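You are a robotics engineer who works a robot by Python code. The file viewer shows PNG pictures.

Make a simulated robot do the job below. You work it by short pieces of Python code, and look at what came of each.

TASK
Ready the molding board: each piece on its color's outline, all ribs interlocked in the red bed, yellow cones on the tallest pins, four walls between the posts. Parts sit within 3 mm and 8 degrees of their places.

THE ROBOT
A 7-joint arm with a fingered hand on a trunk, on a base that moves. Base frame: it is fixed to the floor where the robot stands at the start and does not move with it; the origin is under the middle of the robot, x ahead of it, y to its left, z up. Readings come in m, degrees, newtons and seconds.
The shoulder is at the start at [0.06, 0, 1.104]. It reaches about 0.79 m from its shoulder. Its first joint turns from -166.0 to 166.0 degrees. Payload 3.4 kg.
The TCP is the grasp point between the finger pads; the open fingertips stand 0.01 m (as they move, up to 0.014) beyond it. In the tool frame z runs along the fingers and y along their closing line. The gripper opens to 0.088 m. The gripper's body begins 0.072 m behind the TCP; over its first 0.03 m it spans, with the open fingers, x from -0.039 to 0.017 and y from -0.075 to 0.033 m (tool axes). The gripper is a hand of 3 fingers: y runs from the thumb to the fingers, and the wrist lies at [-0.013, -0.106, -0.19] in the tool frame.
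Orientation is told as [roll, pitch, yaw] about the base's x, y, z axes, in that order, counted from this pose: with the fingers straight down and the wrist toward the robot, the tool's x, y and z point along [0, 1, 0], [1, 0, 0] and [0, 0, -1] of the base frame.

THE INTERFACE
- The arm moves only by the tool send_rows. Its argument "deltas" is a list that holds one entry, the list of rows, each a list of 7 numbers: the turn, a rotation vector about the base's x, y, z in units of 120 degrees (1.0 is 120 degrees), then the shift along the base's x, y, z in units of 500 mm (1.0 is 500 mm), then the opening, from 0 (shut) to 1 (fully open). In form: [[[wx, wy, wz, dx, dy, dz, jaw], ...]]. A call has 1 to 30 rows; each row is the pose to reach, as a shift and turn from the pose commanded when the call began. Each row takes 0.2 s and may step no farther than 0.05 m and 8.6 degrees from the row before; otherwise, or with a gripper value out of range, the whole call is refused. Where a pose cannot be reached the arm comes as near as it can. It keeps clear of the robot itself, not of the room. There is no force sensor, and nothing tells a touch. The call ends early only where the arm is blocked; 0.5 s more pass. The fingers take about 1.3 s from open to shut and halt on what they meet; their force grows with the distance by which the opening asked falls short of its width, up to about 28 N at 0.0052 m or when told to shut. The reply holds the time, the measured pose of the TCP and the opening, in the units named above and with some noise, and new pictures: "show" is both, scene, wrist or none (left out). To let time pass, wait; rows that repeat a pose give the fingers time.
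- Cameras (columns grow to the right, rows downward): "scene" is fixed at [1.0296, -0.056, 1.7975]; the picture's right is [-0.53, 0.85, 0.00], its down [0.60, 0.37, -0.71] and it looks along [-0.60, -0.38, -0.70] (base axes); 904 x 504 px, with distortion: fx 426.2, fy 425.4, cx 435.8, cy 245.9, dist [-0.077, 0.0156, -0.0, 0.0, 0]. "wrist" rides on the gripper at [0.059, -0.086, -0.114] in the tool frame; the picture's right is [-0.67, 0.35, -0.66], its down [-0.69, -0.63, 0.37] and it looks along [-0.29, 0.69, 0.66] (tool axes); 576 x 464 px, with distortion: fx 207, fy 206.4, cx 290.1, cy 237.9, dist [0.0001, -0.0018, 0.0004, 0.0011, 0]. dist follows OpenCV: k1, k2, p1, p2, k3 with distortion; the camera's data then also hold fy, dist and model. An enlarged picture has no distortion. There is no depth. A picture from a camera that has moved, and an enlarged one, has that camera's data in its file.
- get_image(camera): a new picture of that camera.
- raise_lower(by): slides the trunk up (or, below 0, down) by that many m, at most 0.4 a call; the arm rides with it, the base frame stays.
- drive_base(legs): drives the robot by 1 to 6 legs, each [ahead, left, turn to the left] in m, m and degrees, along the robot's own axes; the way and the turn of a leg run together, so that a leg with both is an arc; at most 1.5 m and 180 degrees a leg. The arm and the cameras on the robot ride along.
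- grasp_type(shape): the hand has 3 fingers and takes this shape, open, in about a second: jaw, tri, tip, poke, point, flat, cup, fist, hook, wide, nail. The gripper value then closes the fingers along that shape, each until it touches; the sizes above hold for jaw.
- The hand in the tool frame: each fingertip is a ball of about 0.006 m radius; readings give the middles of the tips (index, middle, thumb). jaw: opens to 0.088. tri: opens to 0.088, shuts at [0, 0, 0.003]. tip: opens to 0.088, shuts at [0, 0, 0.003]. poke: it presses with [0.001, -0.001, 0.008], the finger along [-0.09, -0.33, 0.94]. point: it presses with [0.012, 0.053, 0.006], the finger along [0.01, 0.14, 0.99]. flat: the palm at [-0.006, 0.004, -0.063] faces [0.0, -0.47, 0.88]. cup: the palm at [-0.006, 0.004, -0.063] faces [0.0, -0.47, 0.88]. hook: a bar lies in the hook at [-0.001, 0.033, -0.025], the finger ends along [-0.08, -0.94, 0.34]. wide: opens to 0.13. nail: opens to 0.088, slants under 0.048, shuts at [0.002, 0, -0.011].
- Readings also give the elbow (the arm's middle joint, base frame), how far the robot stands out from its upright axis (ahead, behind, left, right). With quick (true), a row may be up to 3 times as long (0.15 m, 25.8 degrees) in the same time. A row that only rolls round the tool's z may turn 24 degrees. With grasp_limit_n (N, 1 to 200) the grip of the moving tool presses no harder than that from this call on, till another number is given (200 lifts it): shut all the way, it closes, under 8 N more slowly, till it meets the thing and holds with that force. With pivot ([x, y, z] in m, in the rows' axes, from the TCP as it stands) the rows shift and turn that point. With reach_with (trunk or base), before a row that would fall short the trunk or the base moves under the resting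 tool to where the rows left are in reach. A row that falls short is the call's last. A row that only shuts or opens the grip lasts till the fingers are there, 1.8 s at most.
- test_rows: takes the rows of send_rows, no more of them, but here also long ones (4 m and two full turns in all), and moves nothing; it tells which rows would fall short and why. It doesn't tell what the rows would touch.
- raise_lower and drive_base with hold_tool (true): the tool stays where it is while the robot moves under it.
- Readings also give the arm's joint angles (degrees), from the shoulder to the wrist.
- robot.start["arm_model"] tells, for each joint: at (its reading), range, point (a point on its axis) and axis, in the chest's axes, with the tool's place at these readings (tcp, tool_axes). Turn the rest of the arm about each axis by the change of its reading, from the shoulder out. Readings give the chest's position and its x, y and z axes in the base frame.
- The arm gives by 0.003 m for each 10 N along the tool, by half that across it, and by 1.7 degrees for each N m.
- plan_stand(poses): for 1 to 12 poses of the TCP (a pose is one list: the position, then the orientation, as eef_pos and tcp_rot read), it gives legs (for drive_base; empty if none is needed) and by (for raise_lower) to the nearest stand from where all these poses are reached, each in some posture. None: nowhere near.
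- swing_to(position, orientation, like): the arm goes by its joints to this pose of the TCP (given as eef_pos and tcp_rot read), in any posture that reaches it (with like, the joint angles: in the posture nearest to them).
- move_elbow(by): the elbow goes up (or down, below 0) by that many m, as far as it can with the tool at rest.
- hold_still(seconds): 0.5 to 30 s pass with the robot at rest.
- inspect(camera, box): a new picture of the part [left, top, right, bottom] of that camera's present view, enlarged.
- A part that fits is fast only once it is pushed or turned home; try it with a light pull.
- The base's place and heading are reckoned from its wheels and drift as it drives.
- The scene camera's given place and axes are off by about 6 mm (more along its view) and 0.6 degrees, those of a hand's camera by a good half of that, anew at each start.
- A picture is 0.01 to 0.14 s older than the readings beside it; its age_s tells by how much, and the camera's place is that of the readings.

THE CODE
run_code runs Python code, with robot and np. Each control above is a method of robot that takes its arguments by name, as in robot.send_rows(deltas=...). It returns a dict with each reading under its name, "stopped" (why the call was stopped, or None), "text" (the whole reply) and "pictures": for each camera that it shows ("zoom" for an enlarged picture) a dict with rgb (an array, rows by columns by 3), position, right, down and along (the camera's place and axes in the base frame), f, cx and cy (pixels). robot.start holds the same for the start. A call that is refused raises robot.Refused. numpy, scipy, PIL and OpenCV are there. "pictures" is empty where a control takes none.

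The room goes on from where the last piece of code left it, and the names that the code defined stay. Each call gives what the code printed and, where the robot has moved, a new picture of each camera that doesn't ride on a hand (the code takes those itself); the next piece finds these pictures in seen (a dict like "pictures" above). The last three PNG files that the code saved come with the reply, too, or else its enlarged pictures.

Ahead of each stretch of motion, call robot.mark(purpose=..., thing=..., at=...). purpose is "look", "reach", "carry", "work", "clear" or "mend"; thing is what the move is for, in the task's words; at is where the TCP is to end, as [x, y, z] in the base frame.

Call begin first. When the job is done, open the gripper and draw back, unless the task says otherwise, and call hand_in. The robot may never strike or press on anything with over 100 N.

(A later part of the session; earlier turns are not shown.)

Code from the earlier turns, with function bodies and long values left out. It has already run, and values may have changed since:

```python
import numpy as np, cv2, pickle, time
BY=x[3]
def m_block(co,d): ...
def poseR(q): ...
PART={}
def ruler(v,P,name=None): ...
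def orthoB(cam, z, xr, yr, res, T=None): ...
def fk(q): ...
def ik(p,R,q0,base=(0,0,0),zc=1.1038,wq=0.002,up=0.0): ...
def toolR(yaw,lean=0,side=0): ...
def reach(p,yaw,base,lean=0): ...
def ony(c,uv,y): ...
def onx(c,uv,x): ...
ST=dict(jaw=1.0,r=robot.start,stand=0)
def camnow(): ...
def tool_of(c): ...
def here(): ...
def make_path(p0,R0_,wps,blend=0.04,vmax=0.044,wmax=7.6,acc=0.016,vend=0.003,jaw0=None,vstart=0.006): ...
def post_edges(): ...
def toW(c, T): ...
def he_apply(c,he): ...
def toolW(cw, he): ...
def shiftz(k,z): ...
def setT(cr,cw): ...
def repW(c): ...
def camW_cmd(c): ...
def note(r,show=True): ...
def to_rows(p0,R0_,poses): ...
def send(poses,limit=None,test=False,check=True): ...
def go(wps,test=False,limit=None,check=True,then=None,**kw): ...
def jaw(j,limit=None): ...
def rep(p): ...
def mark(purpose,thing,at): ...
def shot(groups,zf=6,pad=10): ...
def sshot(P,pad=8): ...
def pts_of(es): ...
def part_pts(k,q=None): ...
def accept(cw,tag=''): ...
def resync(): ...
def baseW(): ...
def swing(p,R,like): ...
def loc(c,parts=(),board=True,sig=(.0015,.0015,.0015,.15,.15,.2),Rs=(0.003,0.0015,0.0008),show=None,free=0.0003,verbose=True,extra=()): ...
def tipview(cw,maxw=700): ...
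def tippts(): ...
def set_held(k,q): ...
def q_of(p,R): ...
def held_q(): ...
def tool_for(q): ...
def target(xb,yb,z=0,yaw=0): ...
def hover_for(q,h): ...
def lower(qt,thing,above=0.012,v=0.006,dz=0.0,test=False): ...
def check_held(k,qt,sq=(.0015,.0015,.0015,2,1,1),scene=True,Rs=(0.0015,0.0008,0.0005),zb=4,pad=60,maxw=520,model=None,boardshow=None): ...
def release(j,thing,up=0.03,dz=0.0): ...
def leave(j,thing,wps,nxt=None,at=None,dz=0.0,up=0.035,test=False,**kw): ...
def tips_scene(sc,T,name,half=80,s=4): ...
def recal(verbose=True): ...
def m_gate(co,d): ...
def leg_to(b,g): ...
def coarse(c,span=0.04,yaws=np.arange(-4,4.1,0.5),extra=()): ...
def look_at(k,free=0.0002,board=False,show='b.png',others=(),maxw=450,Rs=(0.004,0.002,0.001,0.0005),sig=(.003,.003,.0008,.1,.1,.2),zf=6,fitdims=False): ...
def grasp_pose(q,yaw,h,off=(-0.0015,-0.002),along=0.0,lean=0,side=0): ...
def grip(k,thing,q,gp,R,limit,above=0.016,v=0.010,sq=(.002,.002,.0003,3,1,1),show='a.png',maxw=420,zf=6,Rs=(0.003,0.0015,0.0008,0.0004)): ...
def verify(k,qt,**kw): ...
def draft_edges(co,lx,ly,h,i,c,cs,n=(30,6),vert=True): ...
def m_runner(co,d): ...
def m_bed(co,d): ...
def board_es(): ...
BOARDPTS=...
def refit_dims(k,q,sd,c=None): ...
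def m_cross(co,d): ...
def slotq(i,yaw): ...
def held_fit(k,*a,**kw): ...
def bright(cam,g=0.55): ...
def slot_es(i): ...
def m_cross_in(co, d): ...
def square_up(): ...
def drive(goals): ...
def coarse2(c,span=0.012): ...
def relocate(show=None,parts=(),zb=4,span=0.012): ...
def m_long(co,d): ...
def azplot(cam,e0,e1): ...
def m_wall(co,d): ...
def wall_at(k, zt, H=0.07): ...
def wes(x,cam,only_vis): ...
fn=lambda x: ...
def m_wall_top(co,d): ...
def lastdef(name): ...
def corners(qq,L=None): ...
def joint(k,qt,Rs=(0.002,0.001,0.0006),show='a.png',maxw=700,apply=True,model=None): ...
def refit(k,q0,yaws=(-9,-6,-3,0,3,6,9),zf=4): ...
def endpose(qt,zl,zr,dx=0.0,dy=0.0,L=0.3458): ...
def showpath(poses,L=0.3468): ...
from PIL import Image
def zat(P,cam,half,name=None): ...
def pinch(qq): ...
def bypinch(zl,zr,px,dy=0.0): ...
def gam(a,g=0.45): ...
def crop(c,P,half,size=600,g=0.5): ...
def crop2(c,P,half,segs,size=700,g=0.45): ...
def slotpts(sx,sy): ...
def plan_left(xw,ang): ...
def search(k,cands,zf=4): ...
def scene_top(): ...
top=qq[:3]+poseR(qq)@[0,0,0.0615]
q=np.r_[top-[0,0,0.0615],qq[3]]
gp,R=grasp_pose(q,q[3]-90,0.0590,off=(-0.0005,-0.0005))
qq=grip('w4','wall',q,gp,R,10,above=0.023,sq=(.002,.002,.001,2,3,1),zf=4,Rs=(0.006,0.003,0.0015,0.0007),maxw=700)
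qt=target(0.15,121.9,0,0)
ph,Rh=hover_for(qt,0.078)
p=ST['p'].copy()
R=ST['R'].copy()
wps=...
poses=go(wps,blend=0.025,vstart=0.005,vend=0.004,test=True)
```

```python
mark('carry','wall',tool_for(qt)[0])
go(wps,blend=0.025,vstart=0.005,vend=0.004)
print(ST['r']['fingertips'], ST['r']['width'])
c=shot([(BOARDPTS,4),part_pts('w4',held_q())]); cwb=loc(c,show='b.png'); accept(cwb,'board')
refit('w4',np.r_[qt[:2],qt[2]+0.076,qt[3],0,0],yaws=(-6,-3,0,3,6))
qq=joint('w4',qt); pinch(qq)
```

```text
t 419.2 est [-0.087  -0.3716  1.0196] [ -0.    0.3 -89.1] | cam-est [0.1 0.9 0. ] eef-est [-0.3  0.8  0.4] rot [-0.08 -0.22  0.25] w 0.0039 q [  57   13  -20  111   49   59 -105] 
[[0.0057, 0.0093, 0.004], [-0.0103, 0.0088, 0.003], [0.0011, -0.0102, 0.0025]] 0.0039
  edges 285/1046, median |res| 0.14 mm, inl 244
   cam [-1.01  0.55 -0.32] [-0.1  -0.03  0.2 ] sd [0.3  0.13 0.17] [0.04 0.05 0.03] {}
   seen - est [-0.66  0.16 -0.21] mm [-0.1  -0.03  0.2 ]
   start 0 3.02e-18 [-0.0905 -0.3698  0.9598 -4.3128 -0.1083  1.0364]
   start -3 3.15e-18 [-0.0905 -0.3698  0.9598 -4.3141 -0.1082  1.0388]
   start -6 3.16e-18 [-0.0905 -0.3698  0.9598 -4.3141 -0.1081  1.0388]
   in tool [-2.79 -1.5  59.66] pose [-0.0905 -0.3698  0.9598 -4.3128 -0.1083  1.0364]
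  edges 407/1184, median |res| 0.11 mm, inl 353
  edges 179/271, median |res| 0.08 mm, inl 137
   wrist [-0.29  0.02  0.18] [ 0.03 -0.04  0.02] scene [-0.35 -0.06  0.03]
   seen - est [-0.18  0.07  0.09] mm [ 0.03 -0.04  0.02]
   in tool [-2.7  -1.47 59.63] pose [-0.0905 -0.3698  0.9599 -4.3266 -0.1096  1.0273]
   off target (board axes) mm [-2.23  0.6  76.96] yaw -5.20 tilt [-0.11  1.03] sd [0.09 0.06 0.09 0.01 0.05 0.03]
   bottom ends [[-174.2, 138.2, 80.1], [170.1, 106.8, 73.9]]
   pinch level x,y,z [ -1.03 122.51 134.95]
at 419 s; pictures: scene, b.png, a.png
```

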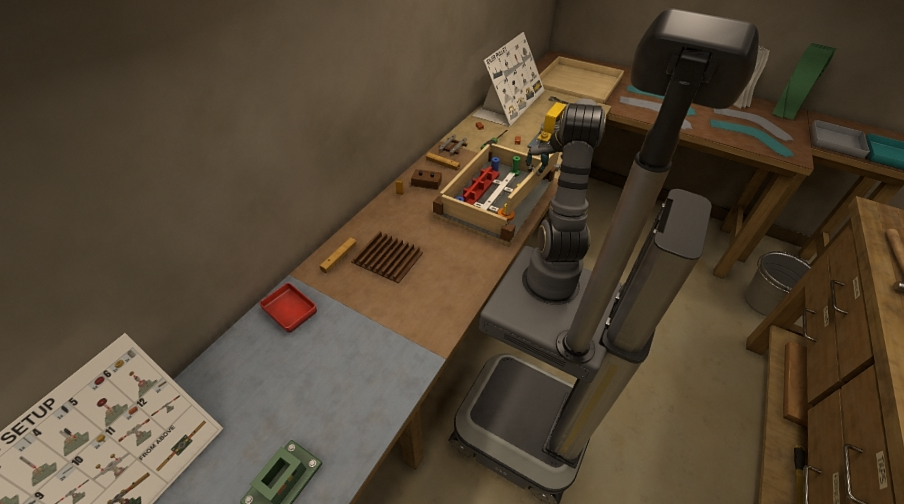

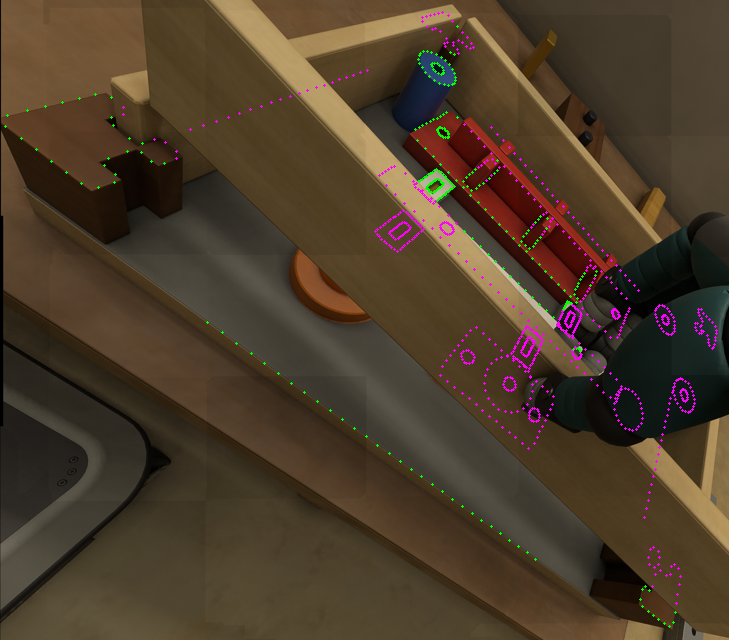

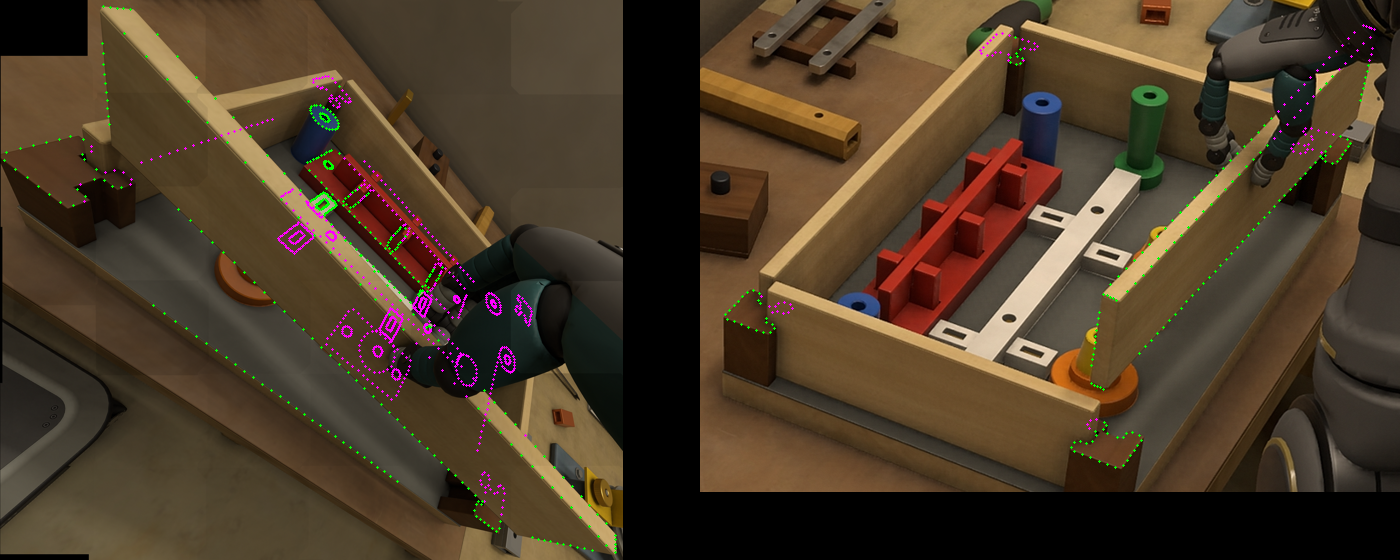

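```python
q0=endpose(qt,0.071,0.0745,dx=0.0)
q1=endpose(qt,0.0490,0.0595,dx=0.0005); corners(q1)
wps=[(*tool_for(q0),None,0.012),(*tool_for(q1),None,0.008)]
showpath(make_path(ST['p'],ST['R'],wps,blend=0.003,vstart=0.004,vend=0.002))
go(wps,blend=0.003,vstart=0.004,vend=0.002)
print(ST['r']['fingertips'], ST['r']['width'])
refit('w4',q1,yaws=(-4,0,4))
qq=joint('w4',qt); pinch(qq)
```

```text
bottom ends [[-172.1, 121.9, 49.0], [173.4, 121.9, 59.5]]
[[-174.5, 133.8, 77.0], [171.5, 110.9, 73.4]]
[[-174.0, 128.3, 74.0], [172.5, 116.0, 73.6]]
[[-173.5, 122.9, 70.9], [173.3, 121.1, 73.9]]
[[-173.1, 121.9, 63.8], [173.7, 121.9, 69.4]]
[[-172.8, 121.9, 55.4], [173.9, 121.9, 63.7]]
[[-172.7, 121.9, 48.4], [174.0, 121.9, 58.9]]
t 421.0 est [-0.0878 -0.3718  0.9969] [  2.8   0.  -83.7] | cam-est [1.1 0.3 0.2] eef-est [0.9 0.1 0.8] rot [ 0.16  0.06 -0.14] w 0.0037 q [  59   19  -19  108   50   63 -110] 
[[0.0058, 0.0085, 0.0021], [-0.0091, 0.0072, 0.0029], [-0.0005, -0.0116, 0.0035]] 0.0037
   start 0 4.83e-18 [-0.0872 -0.3709  0.9367  3.8009 -0.4561 -1.7368]
   start 4 4.83e-18 [-0.0872 -0.3709  0.9367  3.7999 -0.45   -1.7371]
   start -4 1.64e-15 [-0.0905 -0.3693  0.9393 -3.0219 -2.6413  2.6531]
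   in tool [-2.17 -0.85 60.12] pose [-0.0872 -0.3709  0.9367  3.8009 -0.4561 -1.7368]
  edges 465/1184, median |res| 0.10 mm, inl 413
  edges 180/271, median |res| 0.08 mm, inl 154
   wrist [ 0.53 -0.82  0.19] [ 0.17  0.12 -0.06] scene [-0.3  -0.04  0.1 ]
   seen - est [ 0.2  -0.44  0.02] mm [ 0.17  0.12 -0.06]
   in tool [-2.78 -1.28 59.48] pose [-0.0878 -0.3708  0.9373  3.7178 -0.4476 -1.5813]
   off target (board axes) mm [ 0.51 -0.46 54.41] yaw 2.84 tilt [-0.45 -1.58] sd [0.08 0.06 0.08 0.01 0.04 0.02]
   bottom ends [[-171.9, 112.9, 49.6], [173.3, 130.0, 59.2]]
   pinch level x,y,z [ -0.96 121.81 112.39]
at 421 s; pictures: scene, a.png
```

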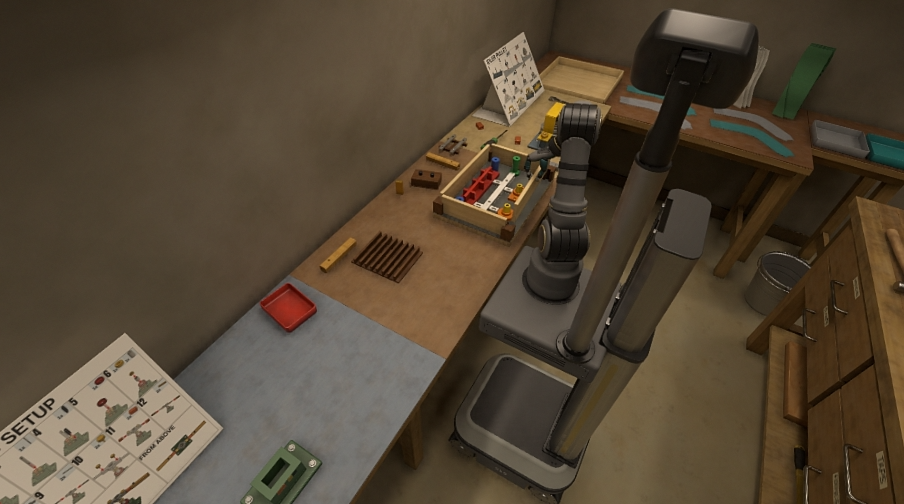

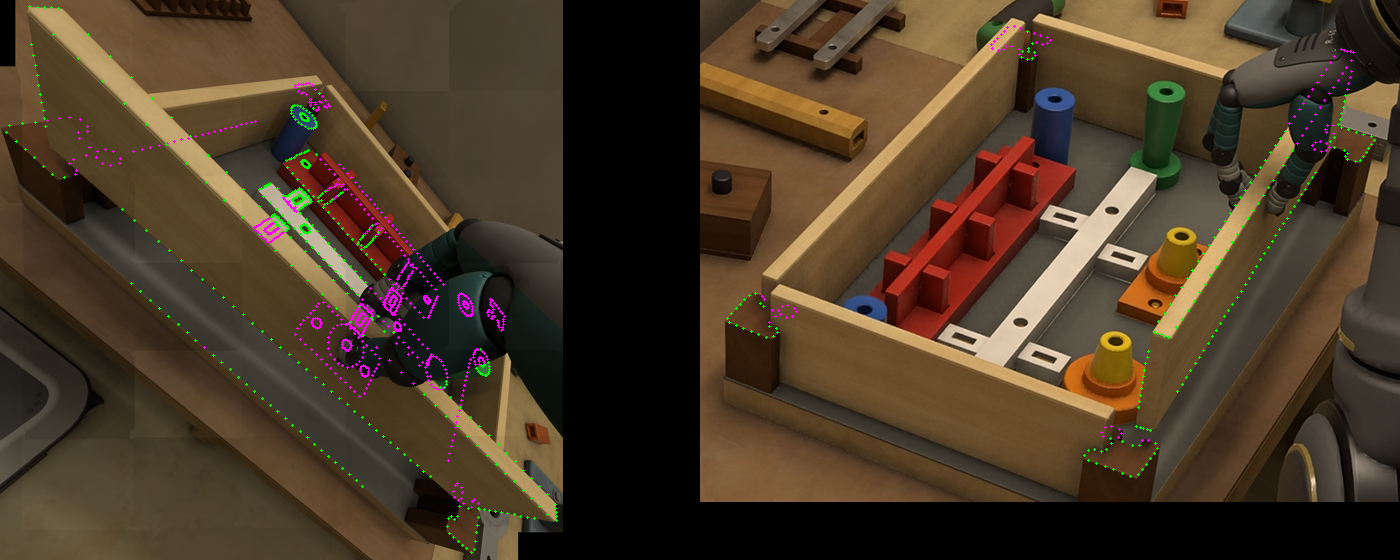

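```python
q1=endpose(qt,0.0478,0.0585,dx=0.0005)
go([(*tool_for(q1),None,0.005)],vstart=0.003,vend=0.002)
print(ST['r']['fingertips'], ST['r']['width'])
refit('w4',q1,yaws=(-4,0,4))
qq=joint('w4',qt); pinch(qq)
```

```text
t 422.3 est [-0.0879 -0.3723  0.9956] [  2.9   0.7 -86.5] | cam-est [ 1.3 -0.1 -1.1] eef-est [ 1.3  0.9 -1.1] rot [-0.31 -0.25  0.01] w 0.0037 q [  59   19  -20  109   51   61 -108] 
[[0.0058, 0.0085, 0.0021], [-0.0091, 0.0072, 0.0029], [0.0014, -0.0125, 0.0032]] 0.0037
   start 4 2.72e-18 [-0.0874 -0.3705  0.9361  0.4457 -0.385  -1.7339]
   start 0 2.83e-18 [-0.0874 -0.3705  0.9361  0.4454 -0.3765 -1.7341]
   start -4 5.89e-17 [-0.0877 -0.37    0.9369  0.214  -0.4788 -1.4561]
   in tool [-2.41 -1.03 59.5 ] pose [-0.0874 -0.3705  0.9361  0.4457 -0.385  -1.7339]
  edges 443/1184, median |res| 0.09 mm, inl 384
  edges 178/271, median |res| 0.09 mm, inl 150
   wrist [-0.09  0.53 -0.74] [-0.22 -0.32 -0.07] scene [-0.37 -0.05  0.02]
   seen - est [ 0.45  0.15 -0.68] mm [-0.22 -0.32 -0.07]
   in tool [-2.53 -1.03 59.44] pose [-0.0867 -0.3706  0.9355  0.3746 -0.6067 -2.0826]
   off target (board axes) mm [ 1.55 -0.32 52.52] yaw -0.50 tilt [-0.61 -2.08] sd [0.08 0.06 0.09 0.02 0.04 0.03]
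   bottom ends [[-171.1, 123.1, 46.2], [174.5, 120.1, 58.8]]
   pinch level x,y,z [ -0.41 122.21 110.48]
at 422 s; pictures: scene, a.png
```

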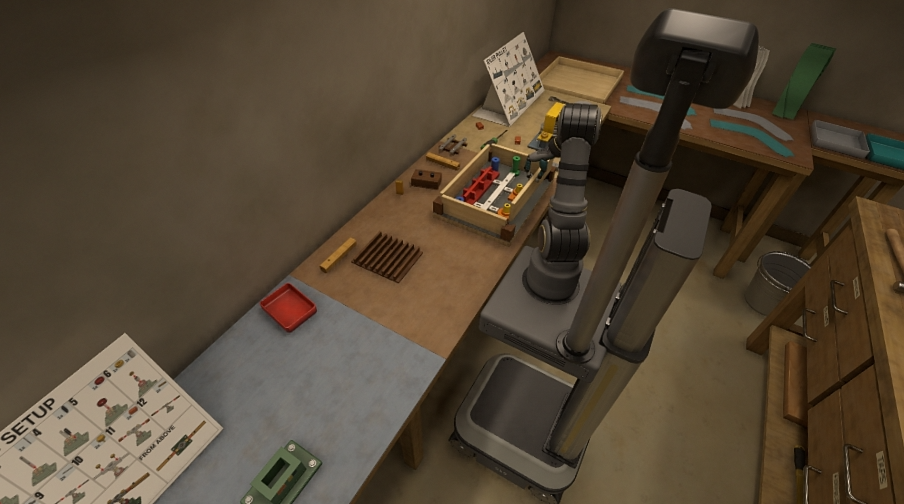

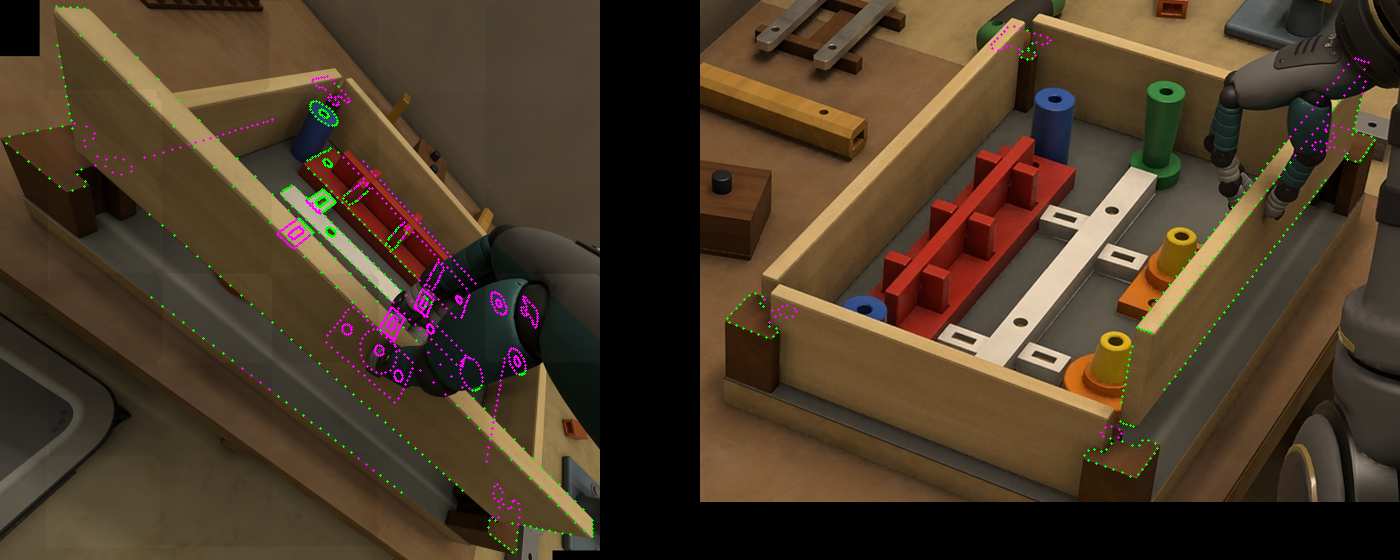

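```python
qa=endpose(qt,0.0463,0.0588,dx=0.0010); qb=endpose(qt,0.0360,0.0485,dx=0.0003)
wps=[(*tool_for(qa),None,0.0015),(*tool_for(qb),None,0.004)]
showpath(make_path(ST['p'],ST['R'],wps,blend=0.0003,vstart=0.0015,vend=0.002))
go(wps,blend=0.0003,vstart=0.0015,vend=0.002)
print(ST['r']['fingertips'], ST['r']['width'])
qq=joint('w4',qt,Rs=(0.006,0.003,0.0015,0.001,0.0006)); pinch(qq)
```

```text
[[-171.7, 122.7, 45.6], [174.8, 120.6, 58.2]]
[[-171.9, 122.4, 45.7], [174.7, 121.2, 58.2]]
[[-172.0, 122.0, 45.6], [174.5, 121.8, 58.2]]
[[-172.3, 121.9, 42.9], [174.3, 121.9, 55.4]]
[[-172.6, 121.9, 39.1], [174.0, 121.9, 51.6]]
[[-172.8, 121.9, 35.4], [173.8, 121.9, 47.9]]
t 423.8 est [-0.0887 -0.3725  0.9846] [  3.2   1.  -86.1] | cam-est [1.3 0.9 0.4] eef-est [-0.3  1.2  0.2] rot [0.14 0.4  0.08] w 0.0037 q [  59   20  -20  109   51   60 -109] 
[[0.0058, 0.0085, 0.0021], [-0.0091, 0.0072, 0.0029], [0.0014, -0.0125, 0.0032]] 0.0037
  edges 463/1184, median |res| 0.08 mm, inl 411
  edges 176/271, median |res| 0.07 mm, inl 150
   wrist [1.03 0.34 0.32] [0.14 0.46 0.03] scene [-0.41 -0.11 -0.01]
   seen - est [0.14 0.59 0.49] mm [0.14 0.46 0.03]
   in tool [-2.51 -0.92 59.48] pose [-0.0883 -0.3697  0.9256  0.8537  0.0736 -1.6337]
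   off target (board axes) mm [-0.01  0.63 42.7 ] yaw -0.02 tilt [ 0.07 -1.63] sd [0.07 0.05 0.08 0.01 0.04 0.02]
   bottom ends [[-172.7, 122.6, 37.8], [172.9, 122.5, 47.6]]
   pinch level x,y,z [ -1.51 122.46 100.67]
at 424 s; pictures: scene, a.png
```

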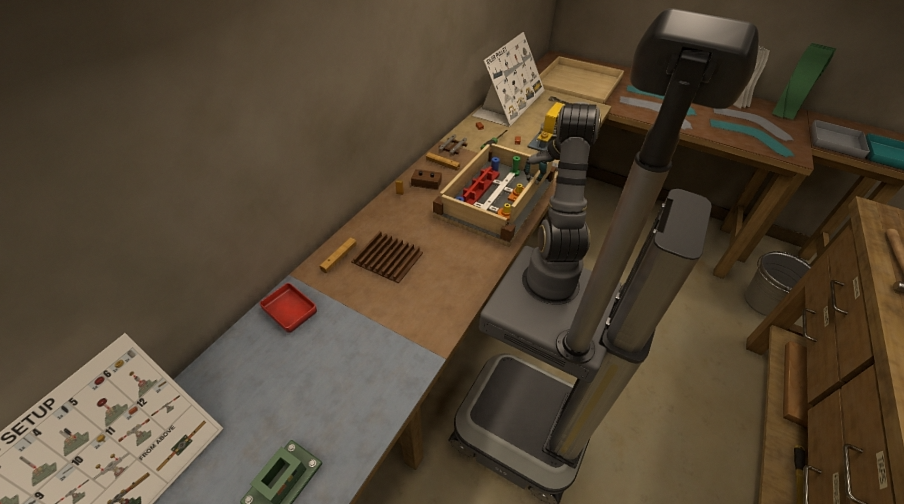

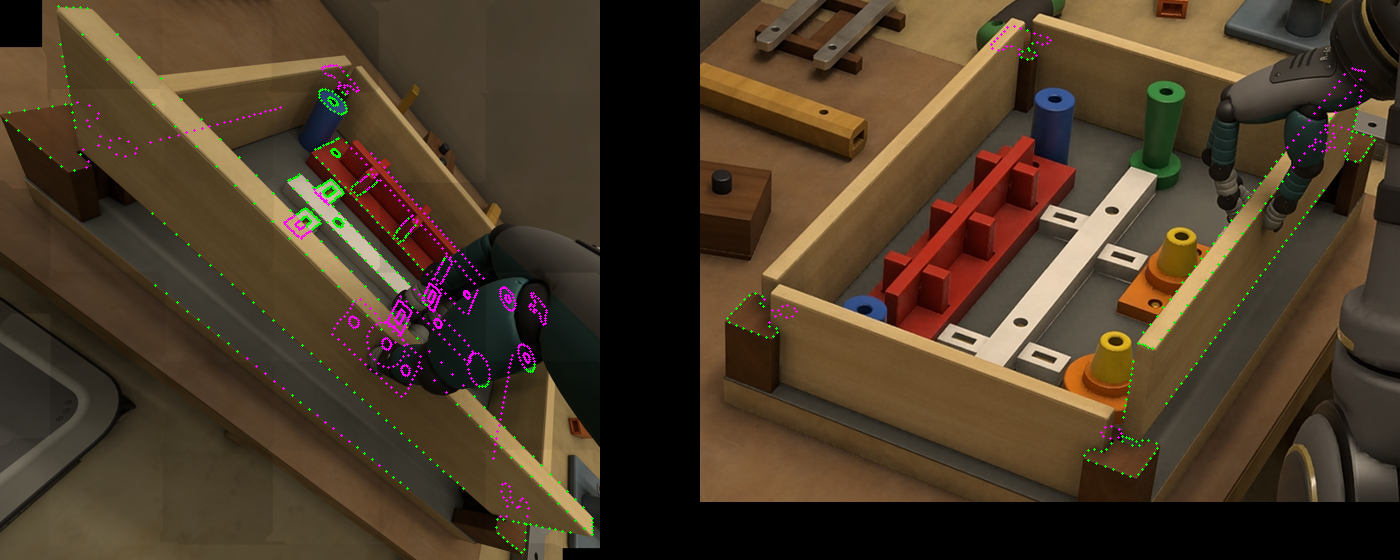

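```python
src='''
def rock(zl,zr,hold,bias=0.0004,c=0.0,dy=0.0,L=0.3458,lim=0.1738):
    """pose of the long wall with one end leaning on its slot's back"""
    th=np.arcsin((zl-zr)/L); h=L/2*np.cos(th)
    if hold=='L': x=c-lim-bias+max(0,(0.045-zl)*np.tan(-th))+h
    else: x=c+lim+bias-max(0,(0.045-zr)*np.tan(th))-h
    return endpose(qt,zl,zr,dx=x-0.00015,dy=dy)
'''
open('lib21.py','a').write(src); exec(src)
qs=[rock(0.0375,0.0462,'L',0.0001,dy=0.0001),rock(0.0372,0.0372,'L',0.0003,dy=0.0001),rock(0.0370,0.0250,'L',0.0003,dy=0.0001)]
wps=[(*tool_for(q_),None,v) for q_,v in zip(qs,(0.0015,0.003,0.004))]
showpath(make_path(ST['p'],ST['R'],wps,blend=0.0003,vstart=0.0015,vend=0.002))
go(wps,blend=0.0003,vstart=0.0015,vend=0.002)
print(ST['r']['fingertips'], ST['r']['width'])
qq=joint('w4',qt,Rs=(0.006,0.003,0.0015,0.001,0.0006)); pinch(qq)
```

```text
[[-174.2, 122.0, 36.9], [172.5, 122.0, 45.3]]
[[-174.4, 122.0, 36.8], [172.4, 122.0, 42.3]]
[[-174.5, 122.0, 36.7], [172.3, 122.0, 39.3]]
[[-174.6, 122.0, 36.6], [172.2, 122.0, 36.2]]
[[-174.6, 122.0, 36.5], [172.1, 122.0, 32.2]]
[[-174.6, 122.0, 36.5], [172.1, 122.0, 28.2]]
[[-174.6, 122.0, 36.4], [172.0, 122.0, 24.4]]
t 425.6 est [-0.0862 -0.3723  0.9733] [ -0.8   1.3 -86.1] | cam-est [-0.4 -0.2 -1. ] eef-est [-0.8  0.6  0.5] rot [-0.16 -0.46  0.01] w 0.0033 q [  58   19  -19  113   53   55 -113] 
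[[0.0058, 0.0085, 0.0021], [-0.0091, 0.0072, 0.0029], [0.0014, -0.0125, 0.0032]] 0.0033
  edges 478/1184, median |res| 0.09 mm, inl 436
  edges 163/271, median |res| 0.09 mm, inl 136
   wrist [-0.61 -0.45  0.02] [-0.16 -0.45 -0.09] scene [-0.43 -0.11 -0.  ]
   seen - est [ 0.13 -0.69 -0.16] mm [-0.16 -0.45 -0.09]
   in tool [-1.87 -1.04 59.59] pose [-0.0885 -0.3709  0.9136  0.8444 -0.0058  0.8726]
   off target (board axes) mm [-0.24 -0.61 30.7 ] yaw -0.03 tilt [-0.01  0.87] sd [0.08 0.06 0.09 0.02 0.04 0.03]
   bottom ends [[-172.9, 121.4, 33.3], [172.8, 121.2, 28.1]]
   pinch level x,y,z [  0.8  121.29  88.69]
at 426 s; pictures: scene, a.png
```

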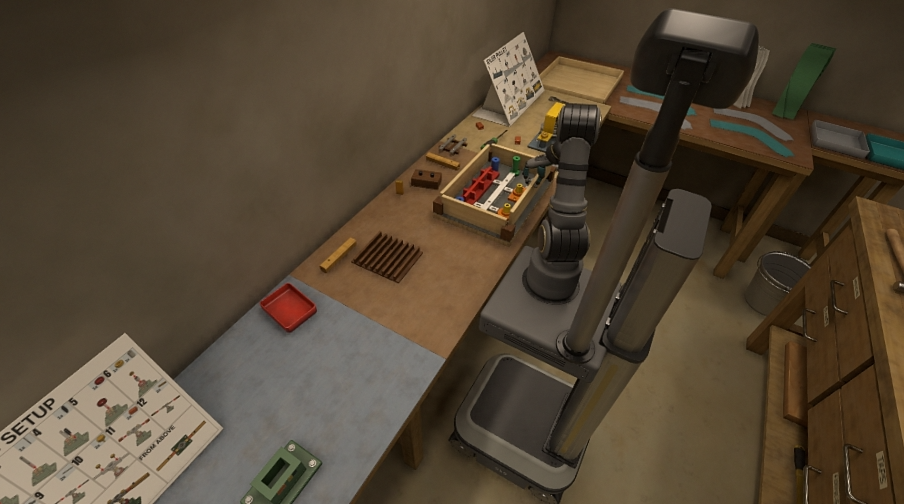

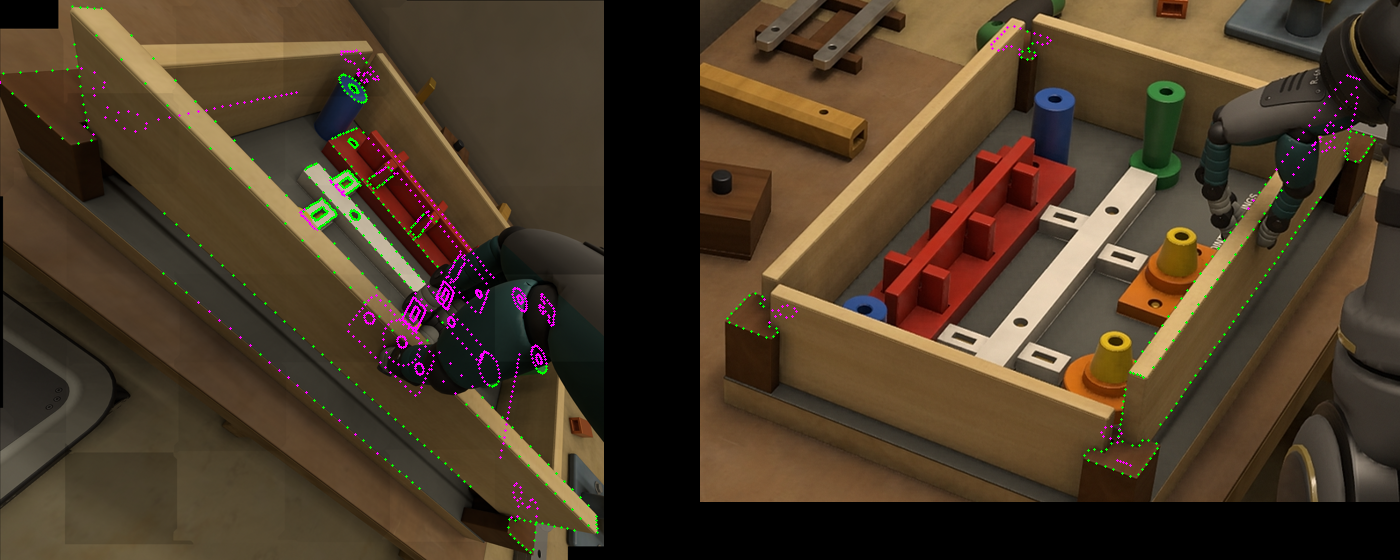

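```python
qs=[rock(0.0315,0.0280,'R',0.0003),rock(0.0275,0.0275,'R',0.0004),rock(0.0160,0.0270,'R',0.0004)]
wps=[(*tool_for(q_),None,v) for q_,v in zip(qs,(0.002,0.003,0.004))]
showpath(make_path(ST['p'],ST['R'],wps,blend=0.0003,vstart=0.0015,vend=0.002))
go(wps,blend=0.0003,vstart=0.0015,vend=0.002)
print(ST['r']['fingertips'], ST['r']['width'])
qq=joint('w4',qt,Rs=(0.006,0.003,0.0015,0.001,0.0006)); pinch(qq)
```

```text
[[-172.4, 121.9, 30.7], [174.4, 121.9, 27.4]]
[[-172.1, 121.9, 27.3], [174.7, 121.9, 27.0]]
[[-172.1, 121.9, 23.4], [174.7, 121.9, 26.7]]
[[-172.0, 121.9, 19.3], [174.7, 121.9, 26.6]]
[[-171.9, 121.9, 15.4], [174.7, 121.9, 26.4]]
t 427.0 est [-0.0874 -0.3724  0.964 ] [  2.3   1.  -86.1] | cam-est [ 0.9  1.3 -0.9] eef-est [-0.2  0.2  1.6] rot [0.22 0.43 0.1 ] w 0.0035 q [  59   22  -19  111   53   57 -113] 
[[0.0058, 0.0085, 0.0021], [-0.0091, 0.0072, 0.0029], [0.0014, -0.0125, 0.0032]] 0.0035
  edges 474/1184, median |res| 0.08 mm, inl 425
  edges 167/271, median |res| 0.10 mm, inl 143
   wrist [ 0.62 -0.55  0.16] [0.29 0.48 0.08] scene [-0.43 -0.14 -0.  ]
   seen - est [-0.23 -0.04  0.14] mm [0.29 0.48 0.08]
   in tool [-2.16 -0.77 59.65] pose [-0.0881 -0.3703  0.9045  0.6562  0.0654 -0.9701]
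   off target (board axes) mm [ 0.24 -0.01 21.57] yaw -0.22 tilt [ 0.07 -0.97] sd [0.08 0.06 0.09 0.02 0.04 0.03]
   bottom ends [[-172.5, 122.5, 18.6], [173.2, 121.2, 24.5]]
   pinch level x,y,z [ -0.6  121.83  79.56]
at 427 s; pictures: scene, a.png
```

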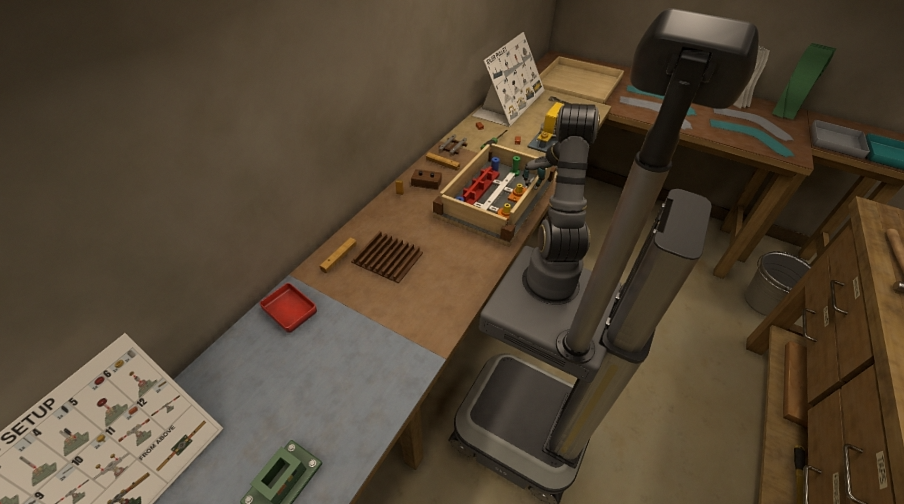

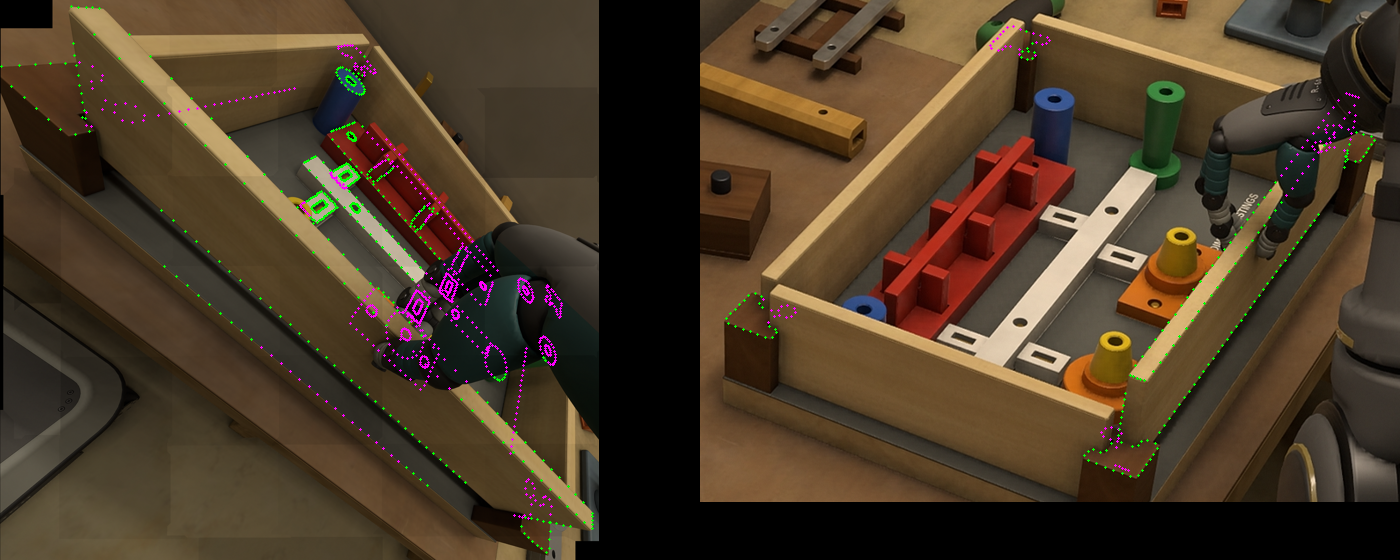

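```python
qs=[rock(0.0183,0.0222,'L',0.0003),rock(0.0182,0.0182,'L',0.0004),rock(0.0185,0.0125,'L',0.0004)]
wps=[(*tool_for(q_),None,v) for q_,v in zip(qs,(0.002,0.003,0.004))]
go(wps,blend=0.0003,vstart=0.0015,vend=0.002)
print(ST['r']['fingertips'], ST['r']['width'])
qq=joint('w4',qt,Rs=(0.006,0.003,0.0015,0.001,0.0006)); pinch(qq)
```

```text
t 428.1 est [-0.0873 -0.3724  0.958 ] [ -0.1   1.4 -85.9] | cam-est [ 0.6  0.9 -1.3] eef-est [-0.4  1.   0. ] rot [-0.27 -0.33 -0.  ] w 0.0035 q [  59   21  -18  112   55   55 -116] 
[[0.0058, 0.0085, 0.0021], [-0.0091, 0.0072, 0.0029], [0.0014, -0.0125, 0.0032]] 0.0035
  edges 469/1184, median |res| 0.07 mm, inl 432
  edges 158/271, median |res| 0.07 mm, inl 138
   wrist [-0.41  0.97 -0.11] [-0.22 -0.31 -0.15] scene [-0.38 -0.08  0.06]
   seen - est [-0.02  0.66 -0.06] mm [-0.22 -0.31 -0.15]
   in tool [-2.16 -0.59 59.66] pose [-0.0895 -0.3701  0.8984  0.8378 -0.4271  0.6816]
   off target (board axes) mm [-1.16  0.27 15.42] yaw -0.04 tilt [-0.43  0.68] sd [0.09 0.06 0.09 0.02 0.04 0.03]
   bottom ends [[-173.9, 122.3, 17.5], [171.9, 122.1, 13.4]]
   pinch level x,y,z [ -0.32 122.6   73.41]
at 428 s; pictures: scene, a.png
```

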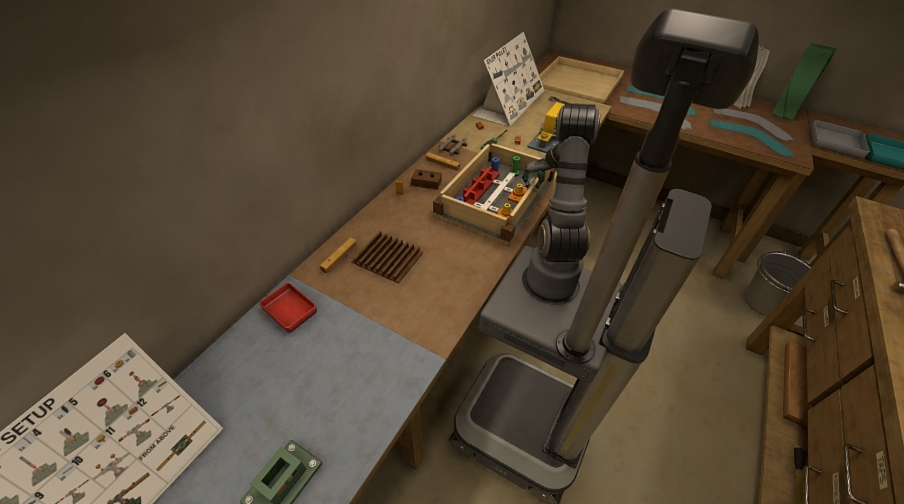

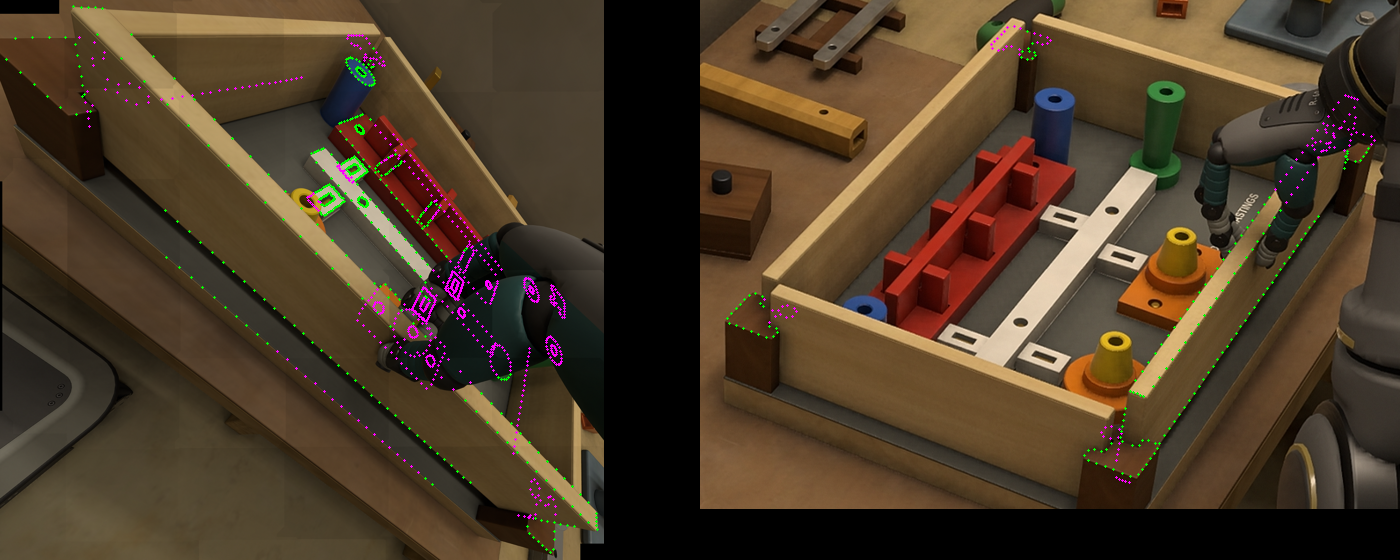

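```python
qs=[rock(0.0155,0.0133,'R',0.0002),rock(0.0132,0.0132,'R',0.0004),rock(0.0066,0.0134,'R',0.0004)]
wps=[(*tool_for(q_),None,v) for q_,v in zip(qs,(0.002,0.003,0.004))]
go(wps,blend=0.0003,vstart=0.0015,vend=0.002)
print(ST['r']['fingertips'], ST['r']['width'])
qq=joint('w4',qt,Rs=(0.006,0.003,0.0015,0.001,0.0006)); pinch(qq)
```

```text
t 429.3 est [-0.0869 -0.3724  0.9526] [  2.    1.4 -86. ] | cam-est [0.8 0.3 0.2] eef-est [-1.3  0.5 -0. ] rot [-0.06  0.17 -0.03] w 0.0035 q [  59   23  -18  111   54   56 -114] 
[[0.0058, 0.0085, 0.0021], [-0.0091, 0.0072, 0.0029], [0.0014, -0.0125, 0.0032]] 0.0035
  edges 468/1184, median |res| 0.07 mm, inl 427
  edges 159/271, median |res| 0.07 mm, inl 132
   wrist [ 0.37 -0.32 -0.27] [-0.01  0.3  -0.01] scene [-0.22  0.06  0.21]
   seen - est [-0.25 -0.33  0.  ] mm [-0.01  0.3  -0.01]
   in tool [-2.33 -0.85 59.72] pose [-0.0879 -0.3704  0.8929  0.7608  0.2521 -0.6716]
   off target (board axes) mm [ 0.43 -0.08  9.94] yaw -0.11 tilt [ 0.25 -0.67] sd [0.1  0.06 0.1  0.02 0.04 0.03]
   bottom ends [[-172.3, 122.2, 7.9], [173.4, 121.5, 12.0]]
   pinch level x,y,z [ -0.11 121.56  67.94]
at 429 s; pictures: scene, a.png
```

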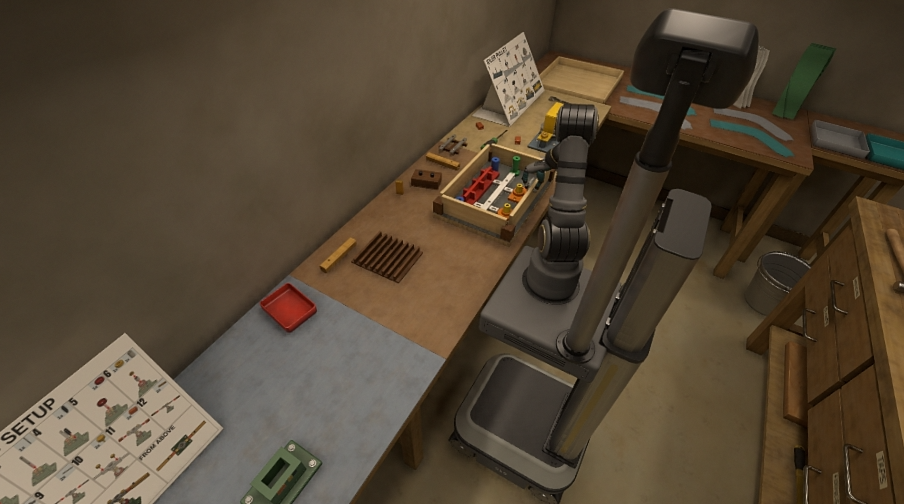

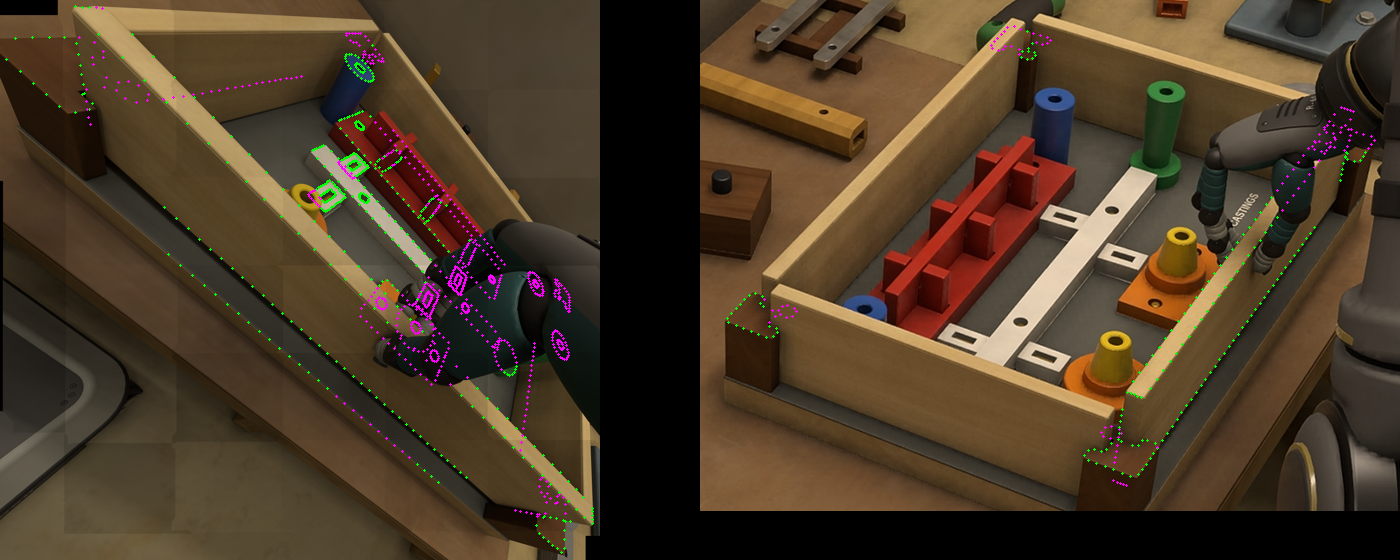

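```python
qs=[rock(0.0076,0.0076,'L',0.0001),rock(0.0066,0.0012,'L',0.0),endpose(qt,0.0,0.0,dx=-0.0001)]
wps=[(*tool_for(q_),None,v) for q_,v in zip(qs,(0.003,0.003,0.003))]
mark('carry','wall',wps[-1][0])
go(wps,blend=0.0005,vstart=0.0015,vend=0.0015)
print(ST['r']['fingertips'], ST['r']['width'])
qq=joint('w4',qt,Rs=(0.004,0.002,0.001,0.0006)); pinch(qq)
```

```text
t 430.7 est [-0.0869 -0.3724  0.9427] [  1.    1.2 -85.9] | cam-est [1.6 0.5 0.9] eef-est [0.5 0.8 0.5] rot [-0.08 -0.33 -0.1 ] w 0.0035 q [  60   24  -18  112   56   54 -117] 
[[0.0058, 0.0085, 0.0021], [-0.0083, 0.0067, 0.0032], [0.0014, -0.0125, 0.0032]] 0.0035
  edges 476/1184, median |res| 0.07 mm, inl 436
  edges 146/271, median |res| 0.07 mm, inl 120
   wrist [ 0.57 -0.85  0.57] [ 0.08 -0.15 -0.14] scene [-0.11  0.19  0.3 ]
   seen - est [ 0.65 -0.57  0.32] mm [ 0.08 -0.15 -0.14]
   in tool [-2.66 -1.04 59.52] pose [-0.0879 -0.3707  0.8835  0.8449  0.09    0.0258]
   off target (board axes) mm [ 0.36 -0.34  0.53] yaw -0.03 tilt [0.09 0.03] sd [0.09 0.06 0.09 0.02 0.04 0.03]
   bottom ends [[-172.4, 121.7, 0.6], [173.4, 121.5, 0.5]]
   pinch level x,y,z [  0.54 121.47  58.53]
at 431 s; pictures: scene, a.png
```

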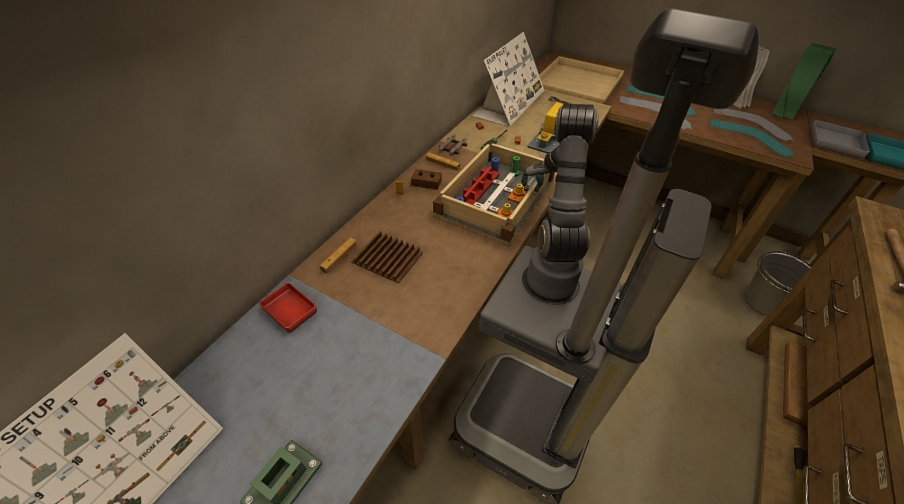

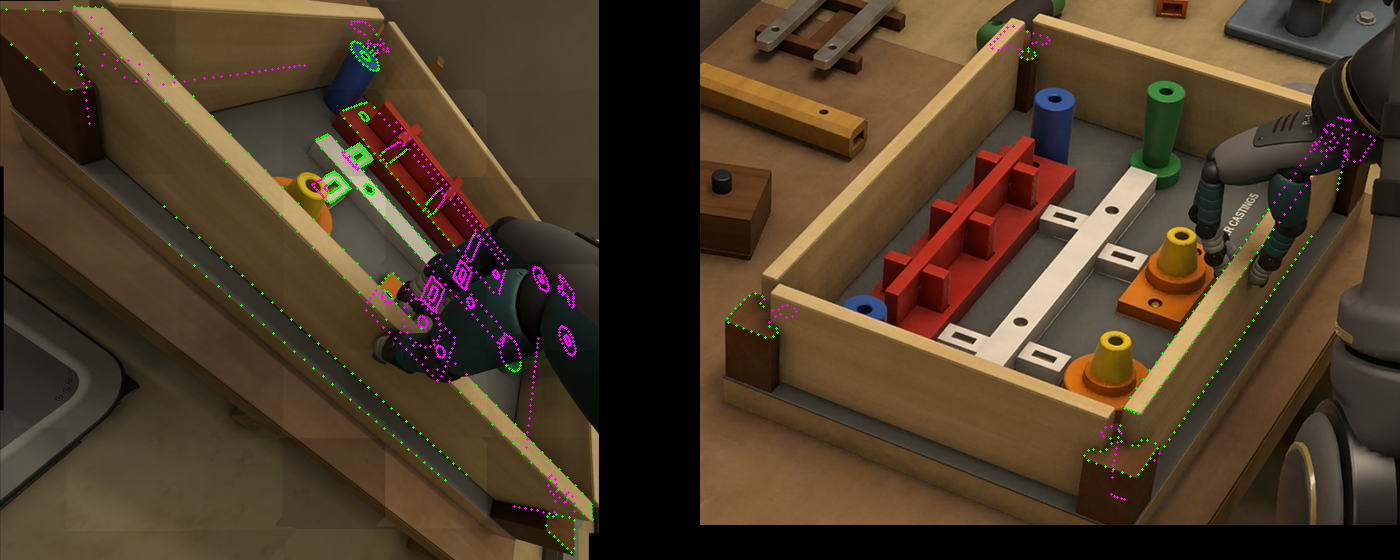

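```python
PART['w4']['q']=qq[:4].copy(); PART['w4']['done']=True; PART['w4']['noref']=True
p,R=ST['p'].copy(),ST['R'].copy()
pend=np.array([-0.05,-0.352,1.09])
poses=[(p,R,0.27)]+make_path(p,R,[(p+[0,0,0.035],R,0.27,0.03),(pend,toolR(BY-90),1.0,0.035)],jaw0=0.27,blend=0.015,vstart=0.006,vend=0.005)
mark('clear','wall',pend)
send(poses); ST['held']=None
c=shot([(BOARDPTS,4),np.vstack([part_pts(k) for k in ('w1','w2','w3','w4')])]); cwF=loc(c,show='b.png'); accept(cwF,'board')
csF=sshot(np.vstack([BOARDPTS]+[part_pts(k) for k in ('w1','w2','w3','w4')]),14)
Image.fromarray(csF['rgb']).save('c.png')
```

```text
t 433.8 est [-0.05  -0.352  1.09 ] [  0.    0.  -89.1] | cam-est [ 1.1  0.9 -0.4] eef-est [-0.1  2.3  1.4] rot [-0.08 -0.11  0.32] w 0.0793 q [ 56  -2 -21 114  40  65 -95] 
  edges 677/1046, median |res| 0.08 mm, inl 611
   cam [ 0.16  1.14 -1.1 ] [-0.1   0.04  0.27] sd [0.2  0.18 0.18] [0.03 0.03 0.02] {}
   seen - est [ 0.5   0.68 -0.91] mm [-0.1   0.04  0.27]
at 456 s; pictures: scene, b.png, c.png
```

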